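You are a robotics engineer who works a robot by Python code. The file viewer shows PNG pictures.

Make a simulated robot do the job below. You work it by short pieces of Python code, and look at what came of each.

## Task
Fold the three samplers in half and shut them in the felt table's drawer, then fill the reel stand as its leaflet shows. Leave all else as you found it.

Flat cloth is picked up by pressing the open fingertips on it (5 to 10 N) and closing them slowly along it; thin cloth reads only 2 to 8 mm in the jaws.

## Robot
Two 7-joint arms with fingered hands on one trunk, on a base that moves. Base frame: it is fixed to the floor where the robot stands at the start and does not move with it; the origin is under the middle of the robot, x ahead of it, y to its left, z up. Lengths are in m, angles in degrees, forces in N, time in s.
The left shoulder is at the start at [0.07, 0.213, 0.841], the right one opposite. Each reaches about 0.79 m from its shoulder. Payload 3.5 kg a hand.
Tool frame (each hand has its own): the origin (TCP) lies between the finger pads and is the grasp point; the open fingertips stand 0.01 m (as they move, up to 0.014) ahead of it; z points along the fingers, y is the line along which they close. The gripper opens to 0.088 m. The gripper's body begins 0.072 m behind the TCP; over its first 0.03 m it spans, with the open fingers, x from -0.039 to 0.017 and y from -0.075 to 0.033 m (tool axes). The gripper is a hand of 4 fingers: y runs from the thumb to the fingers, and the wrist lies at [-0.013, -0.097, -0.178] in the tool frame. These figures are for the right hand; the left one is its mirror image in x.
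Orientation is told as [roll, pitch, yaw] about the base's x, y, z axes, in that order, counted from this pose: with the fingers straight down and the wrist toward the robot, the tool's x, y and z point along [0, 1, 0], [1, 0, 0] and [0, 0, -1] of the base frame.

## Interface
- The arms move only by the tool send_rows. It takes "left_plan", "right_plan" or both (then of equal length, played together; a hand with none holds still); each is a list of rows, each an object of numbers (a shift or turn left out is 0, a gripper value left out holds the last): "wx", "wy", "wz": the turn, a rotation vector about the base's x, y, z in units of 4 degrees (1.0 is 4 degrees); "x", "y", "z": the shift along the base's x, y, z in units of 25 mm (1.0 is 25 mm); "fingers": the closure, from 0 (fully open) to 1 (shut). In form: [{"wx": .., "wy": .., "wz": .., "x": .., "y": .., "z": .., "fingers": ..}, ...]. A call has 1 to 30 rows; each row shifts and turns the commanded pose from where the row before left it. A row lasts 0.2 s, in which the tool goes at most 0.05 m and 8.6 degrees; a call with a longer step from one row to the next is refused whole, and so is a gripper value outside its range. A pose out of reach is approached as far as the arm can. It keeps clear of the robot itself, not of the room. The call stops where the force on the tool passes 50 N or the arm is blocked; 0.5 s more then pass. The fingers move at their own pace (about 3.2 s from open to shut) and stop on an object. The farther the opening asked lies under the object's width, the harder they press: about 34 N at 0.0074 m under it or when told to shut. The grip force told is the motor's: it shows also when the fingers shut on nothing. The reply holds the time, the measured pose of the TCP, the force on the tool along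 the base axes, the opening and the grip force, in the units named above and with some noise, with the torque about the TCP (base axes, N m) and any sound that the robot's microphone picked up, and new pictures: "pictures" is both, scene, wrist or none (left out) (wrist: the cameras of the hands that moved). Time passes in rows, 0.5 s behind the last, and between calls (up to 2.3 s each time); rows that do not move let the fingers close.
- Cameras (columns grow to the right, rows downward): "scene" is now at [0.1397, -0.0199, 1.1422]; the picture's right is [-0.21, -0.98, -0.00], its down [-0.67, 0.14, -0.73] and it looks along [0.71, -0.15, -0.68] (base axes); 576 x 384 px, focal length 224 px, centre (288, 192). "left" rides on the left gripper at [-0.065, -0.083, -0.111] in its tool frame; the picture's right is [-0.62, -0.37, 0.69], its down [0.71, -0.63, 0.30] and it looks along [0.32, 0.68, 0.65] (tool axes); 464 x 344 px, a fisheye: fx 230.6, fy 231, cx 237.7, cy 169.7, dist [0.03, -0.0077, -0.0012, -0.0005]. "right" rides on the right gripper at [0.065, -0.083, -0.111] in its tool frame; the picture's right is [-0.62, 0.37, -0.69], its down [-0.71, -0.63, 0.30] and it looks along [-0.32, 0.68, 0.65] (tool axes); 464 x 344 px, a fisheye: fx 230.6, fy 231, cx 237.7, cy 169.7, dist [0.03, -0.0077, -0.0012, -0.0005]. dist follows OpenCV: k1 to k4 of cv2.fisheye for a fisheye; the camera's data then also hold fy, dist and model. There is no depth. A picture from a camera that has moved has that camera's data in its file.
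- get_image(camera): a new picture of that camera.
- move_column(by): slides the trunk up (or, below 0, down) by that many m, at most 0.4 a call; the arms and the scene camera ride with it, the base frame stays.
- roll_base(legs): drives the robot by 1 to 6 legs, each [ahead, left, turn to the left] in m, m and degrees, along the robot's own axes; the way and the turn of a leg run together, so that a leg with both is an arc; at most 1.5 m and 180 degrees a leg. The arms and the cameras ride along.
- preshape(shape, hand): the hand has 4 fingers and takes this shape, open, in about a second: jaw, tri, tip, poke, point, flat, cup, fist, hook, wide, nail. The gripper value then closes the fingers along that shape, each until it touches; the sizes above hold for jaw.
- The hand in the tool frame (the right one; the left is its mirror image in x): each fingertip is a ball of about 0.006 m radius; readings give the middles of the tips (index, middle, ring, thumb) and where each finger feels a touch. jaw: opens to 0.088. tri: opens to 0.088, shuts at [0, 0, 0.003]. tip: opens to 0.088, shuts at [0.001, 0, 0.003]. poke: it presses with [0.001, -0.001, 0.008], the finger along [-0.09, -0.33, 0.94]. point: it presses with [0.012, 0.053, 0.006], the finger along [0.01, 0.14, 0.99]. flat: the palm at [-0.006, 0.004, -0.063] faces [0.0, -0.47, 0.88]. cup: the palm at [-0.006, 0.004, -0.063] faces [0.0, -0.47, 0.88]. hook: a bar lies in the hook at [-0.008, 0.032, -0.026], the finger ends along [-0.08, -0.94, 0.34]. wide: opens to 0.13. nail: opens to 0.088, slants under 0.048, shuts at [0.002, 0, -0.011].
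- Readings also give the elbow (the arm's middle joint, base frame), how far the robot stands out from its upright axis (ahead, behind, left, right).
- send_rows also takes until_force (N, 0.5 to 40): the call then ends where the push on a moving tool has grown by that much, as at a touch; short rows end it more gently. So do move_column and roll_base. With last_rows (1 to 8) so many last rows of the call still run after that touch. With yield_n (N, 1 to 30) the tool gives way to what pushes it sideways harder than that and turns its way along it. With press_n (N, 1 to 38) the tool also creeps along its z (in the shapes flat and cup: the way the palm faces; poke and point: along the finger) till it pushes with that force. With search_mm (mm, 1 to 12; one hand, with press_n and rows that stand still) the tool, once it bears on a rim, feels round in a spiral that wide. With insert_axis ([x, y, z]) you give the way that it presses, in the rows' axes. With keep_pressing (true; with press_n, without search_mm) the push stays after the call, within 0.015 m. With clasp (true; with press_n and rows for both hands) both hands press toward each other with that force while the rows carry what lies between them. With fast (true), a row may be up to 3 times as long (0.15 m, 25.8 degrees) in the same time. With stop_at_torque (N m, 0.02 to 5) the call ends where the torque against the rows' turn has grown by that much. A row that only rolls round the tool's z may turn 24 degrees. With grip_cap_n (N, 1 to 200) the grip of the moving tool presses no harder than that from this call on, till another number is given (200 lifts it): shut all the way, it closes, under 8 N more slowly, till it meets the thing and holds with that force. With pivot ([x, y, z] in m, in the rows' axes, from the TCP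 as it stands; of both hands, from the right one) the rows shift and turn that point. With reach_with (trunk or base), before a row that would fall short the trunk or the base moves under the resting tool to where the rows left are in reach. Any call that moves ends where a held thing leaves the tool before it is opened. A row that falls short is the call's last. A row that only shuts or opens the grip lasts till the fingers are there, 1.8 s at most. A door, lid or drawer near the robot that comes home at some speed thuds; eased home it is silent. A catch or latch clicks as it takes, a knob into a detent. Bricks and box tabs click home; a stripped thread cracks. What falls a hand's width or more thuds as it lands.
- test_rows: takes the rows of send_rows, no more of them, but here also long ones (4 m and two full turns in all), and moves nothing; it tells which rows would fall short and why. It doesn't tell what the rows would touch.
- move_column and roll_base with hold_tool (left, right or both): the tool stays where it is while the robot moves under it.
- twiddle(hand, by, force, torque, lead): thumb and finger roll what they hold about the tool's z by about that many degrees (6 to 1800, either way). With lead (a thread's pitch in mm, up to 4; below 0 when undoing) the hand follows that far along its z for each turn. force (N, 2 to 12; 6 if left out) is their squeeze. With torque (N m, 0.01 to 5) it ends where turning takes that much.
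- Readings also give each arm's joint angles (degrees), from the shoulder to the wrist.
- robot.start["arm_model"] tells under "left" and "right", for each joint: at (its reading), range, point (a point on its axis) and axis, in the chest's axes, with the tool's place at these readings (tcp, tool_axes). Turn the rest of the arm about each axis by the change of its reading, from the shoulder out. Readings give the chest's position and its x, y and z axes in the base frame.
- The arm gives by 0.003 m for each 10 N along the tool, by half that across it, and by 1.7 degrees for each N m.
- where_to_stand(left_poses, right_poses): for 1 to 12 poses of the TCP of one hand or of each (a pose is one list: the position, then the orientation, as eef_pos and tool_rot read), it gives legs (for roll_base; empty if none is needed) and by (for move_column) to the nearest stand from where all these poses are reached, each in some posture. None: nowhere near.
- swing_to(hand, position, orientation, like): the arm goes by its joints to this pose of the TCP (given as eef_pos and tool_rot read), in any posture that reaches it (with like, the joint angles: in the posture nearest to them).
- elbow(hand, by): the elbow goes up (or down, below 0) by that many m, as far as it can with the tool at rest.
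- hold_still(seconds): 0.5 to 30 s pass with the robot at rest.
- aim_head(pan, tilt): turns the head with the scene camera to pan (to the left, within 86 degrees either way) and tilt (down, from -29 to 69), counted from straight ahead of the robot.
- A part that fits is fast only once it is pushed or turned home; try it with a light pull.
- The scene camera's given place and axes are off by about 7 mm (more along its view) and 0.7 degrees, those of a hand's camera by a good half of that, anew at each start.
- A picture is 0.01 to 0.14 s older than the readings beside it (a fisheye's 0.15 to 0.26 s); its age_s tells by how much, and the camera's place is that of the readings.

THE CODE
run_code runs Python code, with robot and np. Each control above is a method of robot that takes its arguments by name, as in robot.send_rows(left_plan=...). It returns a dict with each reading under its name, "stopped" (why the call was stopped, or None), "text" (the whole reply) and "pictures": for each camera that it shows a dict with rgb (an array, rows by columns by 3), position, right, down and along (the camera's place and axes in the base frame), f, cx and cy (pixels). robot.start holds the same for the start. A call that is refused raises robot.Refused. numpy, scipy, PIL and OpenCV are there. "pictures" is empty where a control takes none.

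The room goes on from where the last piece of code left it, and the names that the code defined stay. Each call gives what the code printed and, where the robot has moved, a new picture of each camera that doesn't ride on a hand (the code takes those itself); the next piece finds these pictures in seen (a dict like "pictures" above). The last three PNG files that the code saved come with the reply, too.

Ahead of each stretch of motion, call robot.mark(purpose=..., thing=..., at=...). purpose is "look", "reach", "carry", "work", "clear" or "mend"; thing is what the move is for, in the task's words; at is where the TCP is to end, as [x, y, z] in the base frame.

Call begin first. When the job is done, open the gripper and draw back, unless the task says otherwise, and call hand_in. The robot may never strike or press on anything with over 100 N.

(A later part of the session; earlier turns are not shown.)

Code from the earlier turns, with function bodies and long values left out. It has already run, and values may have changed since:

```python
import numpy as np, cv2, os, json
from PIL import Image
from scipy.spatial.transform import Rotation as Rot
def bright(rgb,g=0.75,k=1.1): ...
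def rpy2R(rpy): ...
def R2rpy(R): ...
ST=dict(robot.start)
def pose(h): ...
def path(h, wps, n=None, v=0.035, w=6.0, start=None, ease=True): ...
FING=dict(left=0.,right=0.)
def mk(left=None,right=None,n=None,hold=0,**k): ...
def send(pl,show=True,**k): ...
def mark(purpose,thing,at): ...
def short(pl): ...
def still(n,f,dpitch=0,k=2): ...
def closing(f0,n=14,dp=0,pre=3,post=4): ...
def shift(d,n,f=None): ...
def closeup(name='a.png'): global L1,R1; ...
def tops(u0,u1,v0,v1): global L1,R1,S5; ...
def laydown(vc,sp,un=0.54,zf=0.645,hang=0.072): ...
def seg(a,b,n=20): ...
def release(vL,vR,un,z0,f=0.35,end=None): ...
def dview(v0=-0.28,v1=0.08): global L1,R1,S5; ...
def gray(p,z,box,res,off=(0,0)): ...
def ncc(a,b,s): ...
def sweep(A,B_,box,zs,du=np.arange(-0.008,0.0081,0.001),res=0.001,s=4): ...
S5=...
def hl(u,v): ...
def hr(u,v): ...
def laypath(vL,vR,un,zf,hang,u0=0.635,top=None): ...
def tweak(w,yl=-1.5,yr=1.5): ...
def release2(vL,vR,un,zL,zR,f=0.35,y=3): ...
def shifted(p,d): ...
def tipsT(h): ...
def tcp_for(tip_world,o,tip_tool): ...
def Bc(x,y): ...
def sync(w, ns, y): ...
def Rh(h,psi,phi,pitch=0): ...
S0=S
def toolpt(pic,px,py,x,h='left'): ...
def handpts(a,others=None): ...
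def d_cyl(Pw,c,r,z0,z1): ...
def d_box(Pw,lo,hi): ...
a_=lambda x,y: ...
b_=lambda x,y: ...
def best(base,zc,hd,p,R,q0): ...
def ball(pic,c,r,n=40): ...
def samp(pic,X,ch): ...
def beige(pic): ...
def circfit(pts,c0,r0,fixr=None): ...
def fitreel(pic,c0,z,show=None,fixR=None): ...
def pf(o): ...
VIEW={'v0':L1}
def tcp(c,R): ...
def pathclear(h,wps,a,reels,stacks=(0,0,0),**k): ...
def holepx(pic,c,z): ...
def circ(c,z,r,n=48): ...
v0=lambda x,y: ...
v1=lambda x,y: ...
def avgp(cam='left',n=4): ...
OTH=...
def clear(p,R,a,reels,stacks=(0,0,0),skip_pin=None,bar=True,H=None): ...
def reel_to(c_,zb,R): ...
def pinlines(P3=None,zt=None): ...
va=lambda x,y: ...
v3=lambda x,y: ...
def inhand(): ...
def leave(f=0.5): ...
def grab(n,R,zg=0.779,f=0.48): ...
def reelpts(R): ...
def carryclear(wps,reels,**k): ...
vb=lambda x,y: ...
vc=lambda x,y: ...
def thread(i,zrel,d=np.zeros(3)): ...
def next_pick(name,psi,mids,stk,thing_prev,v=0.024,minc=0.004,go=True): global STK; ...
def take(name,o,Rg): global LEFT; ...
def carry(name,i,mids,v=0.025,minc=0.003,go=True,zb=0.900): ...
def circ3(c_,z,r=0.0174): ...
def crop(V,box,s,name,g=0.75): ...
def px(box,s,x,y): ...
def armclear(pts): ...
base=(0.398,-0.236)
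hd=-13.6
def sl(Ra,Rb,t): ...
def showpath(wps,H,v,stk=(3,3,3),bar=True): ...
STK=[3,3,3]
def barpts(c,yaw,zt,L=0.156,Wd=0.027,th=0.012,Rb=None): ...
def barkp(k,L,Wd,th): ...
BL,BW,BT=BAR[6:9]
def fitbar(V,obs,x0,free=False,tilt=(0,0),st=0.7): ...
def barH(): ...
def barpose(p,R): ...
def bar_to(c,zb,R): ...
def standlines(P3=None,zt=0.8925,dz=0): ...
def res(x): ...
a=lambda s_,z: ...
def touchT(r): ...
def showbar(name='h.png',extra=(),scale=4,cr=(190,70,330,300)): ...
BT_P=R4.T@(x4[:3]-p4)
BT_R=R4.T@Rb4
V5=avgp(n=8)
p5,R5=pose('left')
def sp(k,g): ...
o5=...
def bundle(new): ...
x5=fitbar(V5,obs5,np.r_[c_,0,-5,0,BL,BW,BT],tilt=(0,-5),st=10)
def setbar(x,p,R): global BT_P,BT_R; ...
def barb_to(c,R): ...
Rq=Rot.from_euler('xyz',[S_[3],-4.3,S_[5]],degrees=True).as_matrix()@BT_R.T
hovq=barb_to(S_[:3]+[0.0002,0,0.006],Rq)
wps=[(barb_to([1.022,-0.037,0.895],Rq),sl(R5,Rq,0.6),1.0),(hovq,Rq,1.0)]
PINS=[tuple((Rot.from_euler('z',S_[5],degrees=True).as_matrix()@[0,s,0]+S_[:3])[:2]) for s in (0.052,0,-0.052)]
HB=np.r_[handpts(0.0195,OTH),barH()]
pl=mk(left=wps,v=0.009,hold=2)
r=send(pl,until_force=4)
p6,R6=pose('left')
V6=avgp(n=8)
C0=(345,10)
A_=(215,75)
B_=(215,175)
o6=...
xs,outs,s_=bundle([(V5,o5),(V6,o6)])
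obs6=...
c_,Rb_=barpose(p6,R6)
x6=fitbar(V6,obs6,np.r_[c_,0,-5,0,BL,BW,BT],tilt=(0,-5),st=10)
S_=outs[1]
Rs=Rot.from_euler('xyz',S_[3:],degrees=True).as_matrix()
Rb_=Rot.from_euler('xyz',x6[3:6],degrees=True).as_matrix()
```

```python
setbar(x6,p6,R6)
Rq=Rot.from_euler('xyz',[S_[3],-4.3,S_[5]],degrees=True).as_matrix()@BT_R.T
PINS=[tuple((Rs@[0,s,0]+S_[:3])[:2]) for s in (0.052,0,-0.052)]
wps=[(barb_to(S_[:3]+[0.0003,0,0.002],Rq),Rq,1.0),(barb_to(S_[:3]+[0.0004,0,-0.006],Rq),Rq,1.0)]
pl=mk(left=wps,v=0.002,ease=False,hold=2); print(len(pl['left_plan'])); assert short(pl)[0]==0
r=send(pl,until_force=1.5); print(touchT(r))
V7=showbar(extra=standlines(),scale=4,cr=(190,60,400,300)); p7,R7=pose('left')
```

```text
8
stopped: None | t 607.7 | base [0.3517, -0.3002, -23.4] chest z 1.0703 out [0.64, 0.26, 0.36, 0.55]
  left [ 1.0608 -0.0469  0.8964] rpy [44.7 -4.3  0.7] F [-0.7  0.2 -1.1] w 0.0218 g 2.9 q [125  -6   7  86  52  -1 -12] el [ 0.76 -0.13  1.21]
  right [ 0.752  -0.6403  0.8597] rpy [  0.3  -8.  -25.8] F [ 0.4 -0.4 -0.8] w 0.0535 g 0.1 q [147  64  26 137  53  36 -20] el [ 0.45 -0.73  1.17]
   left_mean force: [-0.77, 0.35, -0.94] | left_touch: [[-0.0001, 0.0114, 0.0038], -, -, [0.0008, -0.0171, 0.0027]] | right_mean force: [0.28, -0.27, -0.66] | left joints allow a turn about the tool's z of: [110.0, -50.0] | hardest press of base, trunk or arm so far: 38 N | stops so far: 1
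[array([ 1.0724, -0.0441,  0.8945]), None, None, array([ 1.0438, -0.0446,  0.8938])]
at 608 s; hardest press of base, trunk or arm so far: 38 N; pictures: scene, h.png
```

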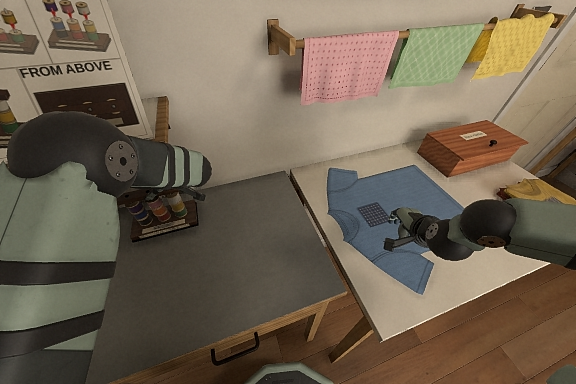

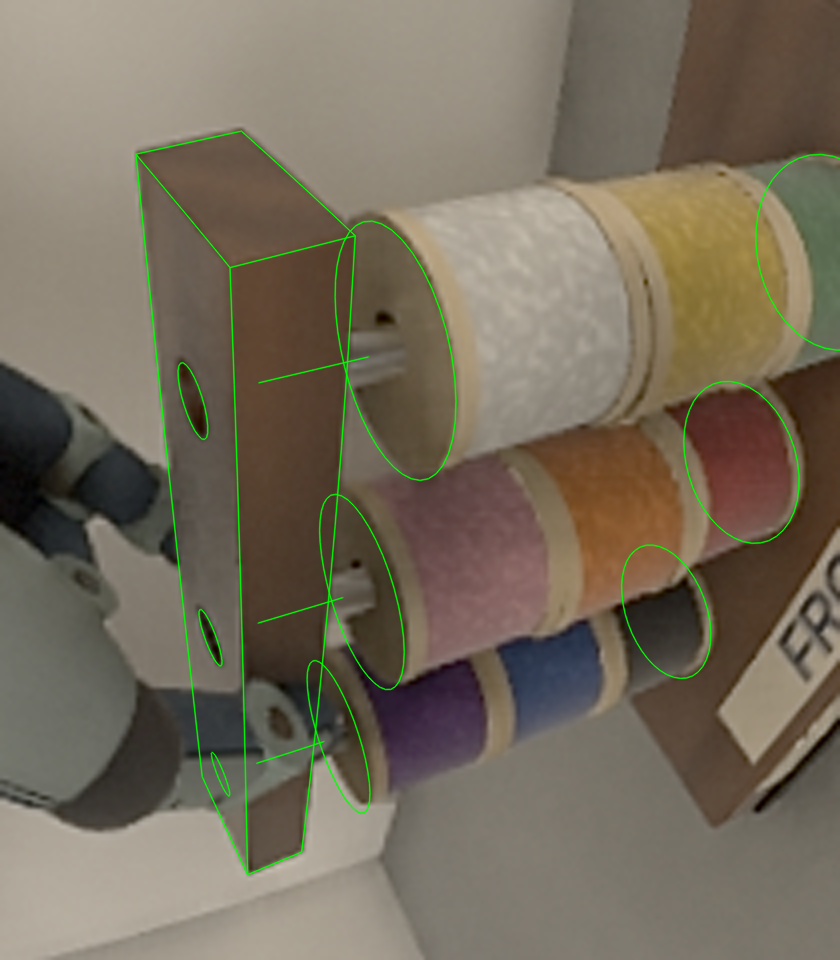

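```python
Rq2=Rot.from_euler('xyz',[S_[3],-1.5,S_[5]],degrees=True).as_matrix()@BT_R.T
wps=[(barb_to([S_[0]+0.0002,S_[1],0.8748],Rq2),Rq2,1.0)]
pl=mk(left=wps,v=0.002,ease=False,hold=2); print(len(pl['left_plan'])); assert short(pl)[0]==0
r=send(pl,until_force=1.5); print(touchT(r))
V8=showbar(extra=standlines(),scale=4,cr=(190,60,400,300)); p8,R8=pose('left')
```

```text
9
stopped: None | t 609.7 | base [0.3517, -0.3002, -23.4] chest z 1.0703 out [0.64, 0.26, 0.36, 0.55]
  left [ 1.0601 -0.0475  0.8836] rpy [44.9 -1.6  1.1] F [-0.8  0.4 -0.9] w 0.0217 g 3.0 q [123  -6   7  83  52  -4 -14] el [ 0.76 -0.14  1.21]
  right [ 0.752  -0.6402  0.8597] rpy [  0.3  -8.  -25.8] F [ 0.4 -0.  -0.7] w 0.0535 g 0.0 q [147  64  26 137  53  36 -20] el [ 0.45 -0.73  1.17]
   left_mean force: [-0.63, 0.35, -0.86] | left_touch: [[0.0008, 0.0109, 0.0047], -, -, [0.0011, -0.0161, 0.0039]] | right_mean force: [0.28, -0.25, -0.7] | left joints allow a turn about the tool's z of: [110.0, -50.0] | hardest press of base, trunk or arm so far: 38 N | stops so far: 1
[array([ 1.071 , -0.0434,  0.8811]), None, None, array([ 1.044 , -0.0443,  0.8812])]
at 610 s; hardest press of base, trunk or arm so far: 38 N; pictures: scene, h.png
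```

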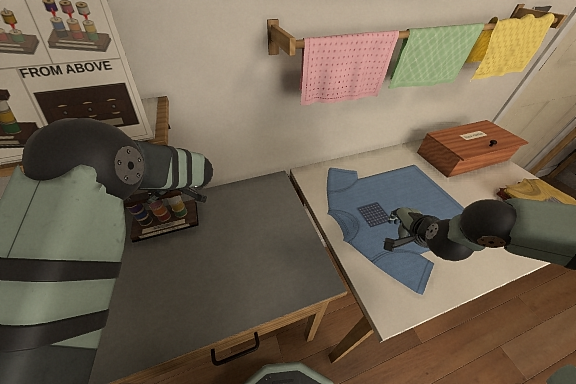

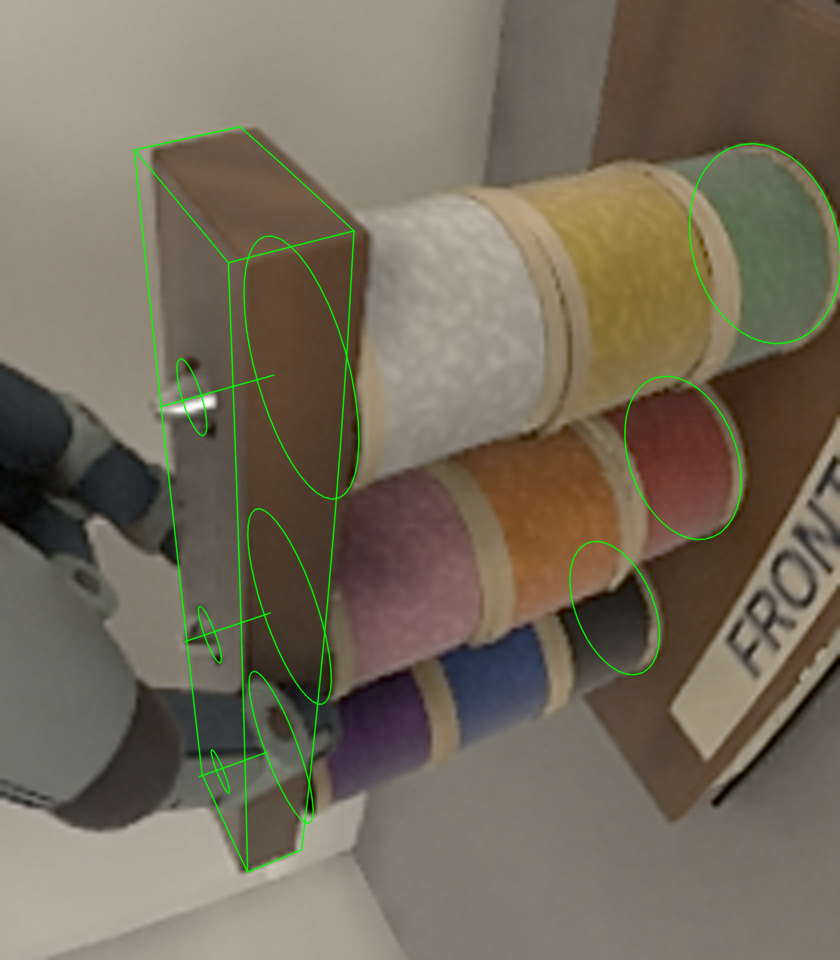

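```python
Ru=Rot.from_euler('y',-4,degrees=True).as_matrix()@R8
end=np.array([0.895,-0.02,0.915]); Re=rpy2R([40,-10,-8])
wps=[(p8+[0,0,0.014],sl(R8,Ru,0.7),0.5),(p8+[-0.004,0,0.024],Ru,0.5),(np.array([1.015,-0.045,0.910]),Ru,0.45),(np.array([0.97,-0.04,0.912]),sl(Ru,Re,0.3),0.25),(end,Re,0.0)]
FING['left']=0.5
_,L=path('left',wps,v=0.016); q=np.array(ST['left_joint angles'],float)
for p_,R_,f_ in L:
    H=handpts(0.05-0.043*f_,OTH); Pw=H[:,:3]@R_.T+p_
    db=(d_box(Pw,[S_[0]-0.0145,S_[1]-0.081,0.87],[S_[0]+0.0145,S_[1]+0.081,0.8875])-H[:,3]).min(); c=clear(p_,R_,0,[],STK,H=H,bar=False); q,m,pts=best(base,1.07,hd,p_,R_,q)
    print(np.round(p_,3),'bar %.3f'%db,'%.3f %s'%c[:2],'m %.0f arm %.3f'%(m,armclear(pts)[0]))
pl=mk(left=wps,v=0.016,hold=2); print(len(pl['left_plan']),short(pl)[0])
```

```text
[ 1.06  -0.048  0.889] bar 0.007 0.009 stack1 m 23 arm 0.011
[ 1.06  -0.048  0.899] bar 0.009 0.017 stack1 m 23 arm 0.009
[ 1.054 -0.047  0.908] bar 0.015 0.019 pin1 m 22 arm 0.010
[ 1.042 -0.047  0.909] bar 0.014 0.012 pin1 m 22 arm 0.017
[ 1.027 -0.046  0.91 ] bar 0.015 0.010 pin1 m 22 arm 0.028
[ 1.013 -0.045  0.91 ] bar 0.015 0.015 pin1 m 22 arm 0.039
[ 1.    -0.044  0.911] bar 0.019 0.023 pin1 m 22 arm 0.052
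[ 0.987 -0.042  0.911] bar 0.026 0.032 pin1 m 22 arm 0.066
[ 0.974 -0.041  0.912] bar 0.035 0.042 stack1 m 22 arm 0.080
[ 0.961 -0.038  0.912] bar 0.044 0.050 stack1 m 22 arm 0.094
[ 0.948 -0.036  0.913] bar 0.055 0.059 stack1 m 23 arm 0.109
[ 0.935 -0.033  0.913] bar 0.065 0.069 stack1 m 18 arm 0.125
[ 0.923 -0.029  0.914] bar 0.076 0.079 stack1 m 14 arm 0.140
[ 0.91  -0.025  0.914] bar 0.087 0.090 stack1 m 10 arm 0.155
[ 0.9   -0.022  0.915] bar 0.095 0.098 stack1 m 6 arm 0.167
[ 0.895 -0.02   0.915] bar 0.099 0.102 stack1 m 5 arm 0.173
18 0
at 610 s; hardest press of base, trunk or arm so far: 38 N; pictures: scene
```

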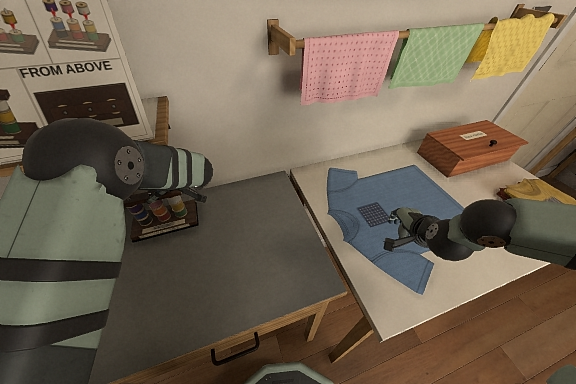

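```python
end=np.array([0.925,-0.01,0.912]); Re=rpy2R([43,-7,-6])
wps=[(p8+[0,0,0.014],sl(R8,Ru,0.7),0.5),(p8+[-0.004,0,0.024],Ru,0.5),(np.array([1.015,-0.045,0.910]),Ru,0.45),(np.array([0.975,-0.034,0.911]),sl(Ru,Re,0.4),0.25),(end,Re,0.0)]
mark('clear','top bar of the reel stand',end)
r=send(dict(left_plan=still(1,0.5)),show=False)
pl=mk(left=wps,v=0.014,hold=2); n=len(pl['left_plan'])
pl['right_plan']=[dict(fingers=float(x)) for x in np.clip(np.linspace(0.4,-0.2,n),0,1)]
assert short(pl)[0]==0
r=send(pl); print(r.get('heard'))
V9=avgp(n=6)
im=bright(V9['rgb'],0.6).astype(np.uint8); Image.fromarray(np.ascontiguousarray(np.rot90(im,-1))).resize((344*3,464*3),Image.BICUBIC).crop((300,450,1032,1250)).save('h.png')
```

```text
stopped: None | t 614.8 | base [0.3517, -0.3002, -23.4] chest z 1.0703 out [0.52, 0.26, 0.36, 0.55]
  left [ 0.9253 -0.0094  0.9121] rpy [43.  -6.7 -6.4] F [-0.8  0.2 -0.6] w 0.083 g 0.0 q [144  -1  12 131  56  21   7] el [ 0.7  -0.1   1.29]
  right [ 0.7519 -0.6403  0.8597] rpy [  0.3  -8.  -25.8] F [ 0.3 -0.1 -1. ] w 0.0816 g 0.1 q [147  64  26 137  53  36 -20] el [ 0.45 -0.73  1.17]
   left_mean force: [-0.84, 0.29, -0.6] | right_mean force: [0.2, -0.2, -0.9] | left joints allow a turn about the tool's z of: [180.0, -80.0] | right joints allow a turn about the tool's z of: [220.0, -210.0] | hardest press of base, trunk or arm so far: 38 N | stops so far: 1
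None
at 616 s; hardest press of base, trunk or arm so far: 38 N; pictures: scene, h.png
```

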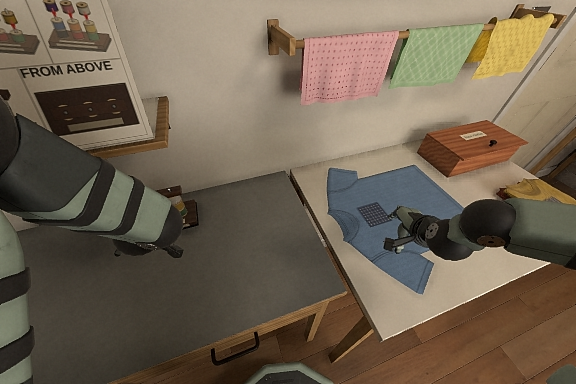

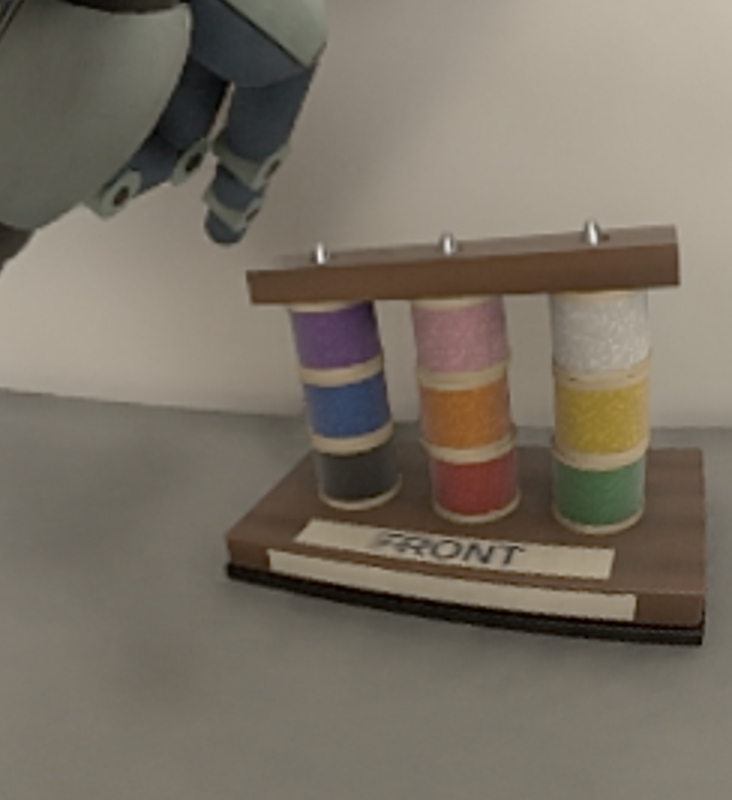

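```python
Sx=avgp('scene',5)
crop(Sx,(100,270,380,384),4,'a.png',g=0.55)
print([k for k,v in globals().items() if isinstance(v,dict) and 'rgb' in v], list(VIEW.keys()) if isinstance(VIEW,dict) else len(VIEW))
import glob,os; print(sorted(glob.glob('*.png'),key=os.path.getmtime))
```

```text
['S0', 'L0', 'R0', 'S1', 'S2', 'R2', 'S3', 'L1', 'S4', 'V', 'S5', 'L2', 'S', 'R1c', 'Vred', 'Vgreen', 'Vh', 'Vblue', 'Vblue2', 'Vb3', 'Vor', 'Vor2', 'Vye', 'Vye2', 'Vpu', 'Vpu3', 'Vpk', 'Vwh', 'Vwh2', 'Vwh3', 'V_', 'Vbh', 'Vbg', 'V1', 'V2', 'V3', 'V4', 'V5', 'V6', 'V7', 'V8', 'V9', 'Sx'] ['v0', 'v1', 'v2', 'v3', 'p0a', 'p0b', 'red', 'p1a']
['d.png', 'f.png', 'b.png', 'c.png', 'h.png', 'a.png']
at 619 s; hardest press of base, trunk or arm so far: 38 N; pictures: a.png
```

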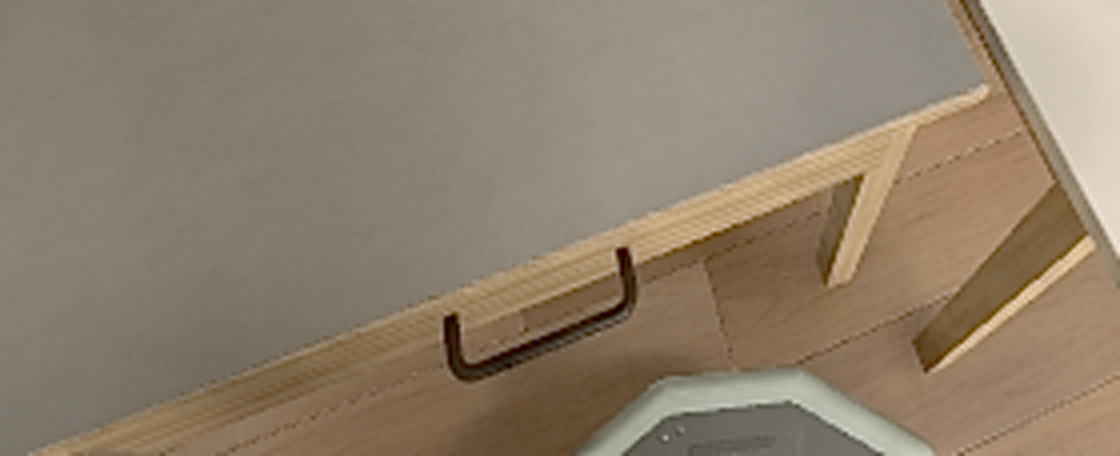

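```python
ims=[cv2.resize(bright(globals()[k]['rgb'],0.7).astype(np.uint8),(576,384)) for k in ('S0','S1','S2','S3','S4','S5')]
Image.fromarray(np.vstack([np.hstack(ims[:3]),np.hstack(ims[3:])])).save('a.png')
```

```text
at 619 s; hardest press of base, trunk or arm so far: 38 N; pictures: a.png
```

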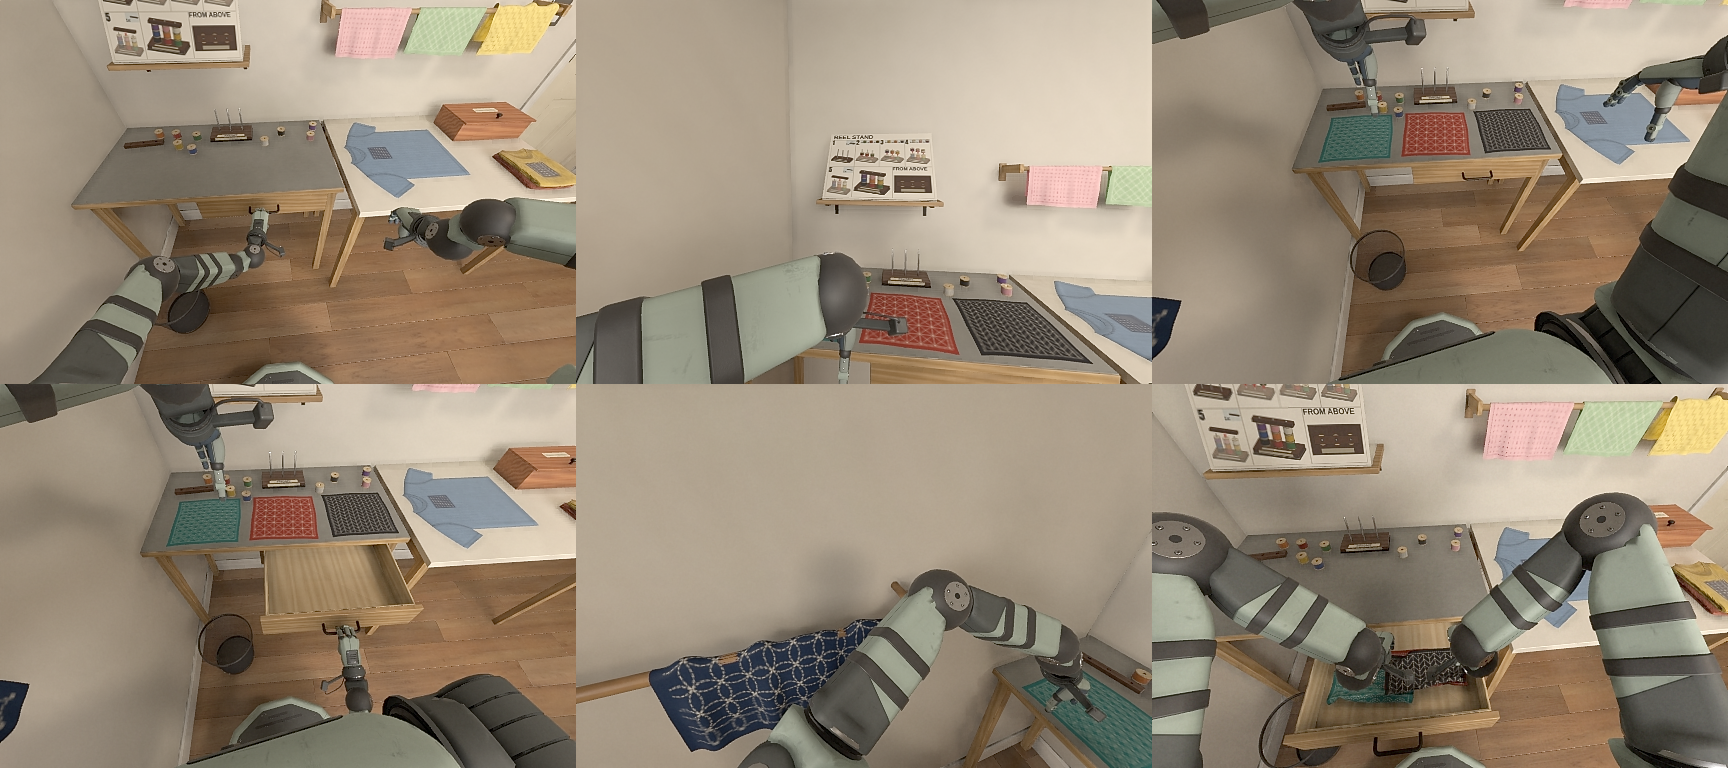

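```python
crop(S5,(30,0,220,90),7,'a.png',g=0.7); crop(S0,(100,0,245,66),8,'b.png',g=0.7)
```

```text
at 619 s; hardest press of base, trunk or arm so far: 38 N; pictures: a.png, b.png
```

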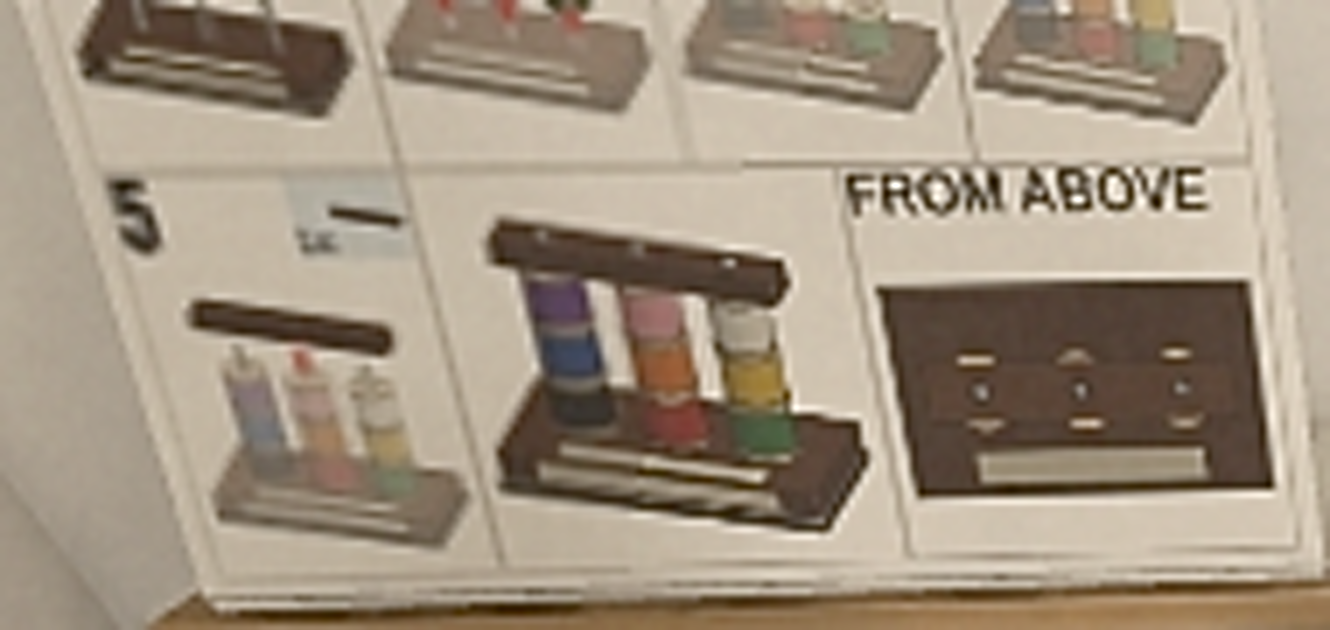

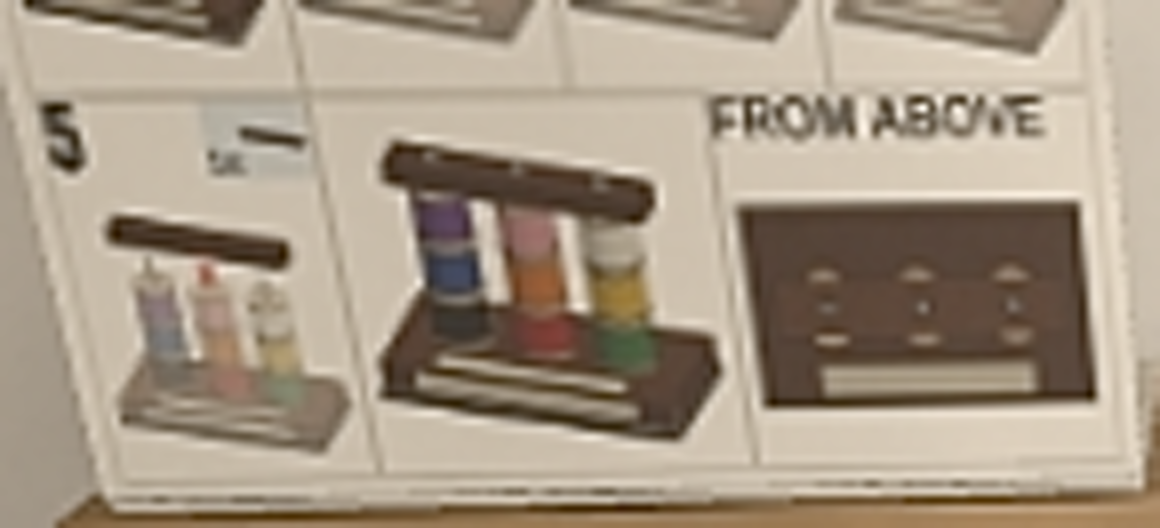

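Request:
hand_in()

```text
Handed in.
```

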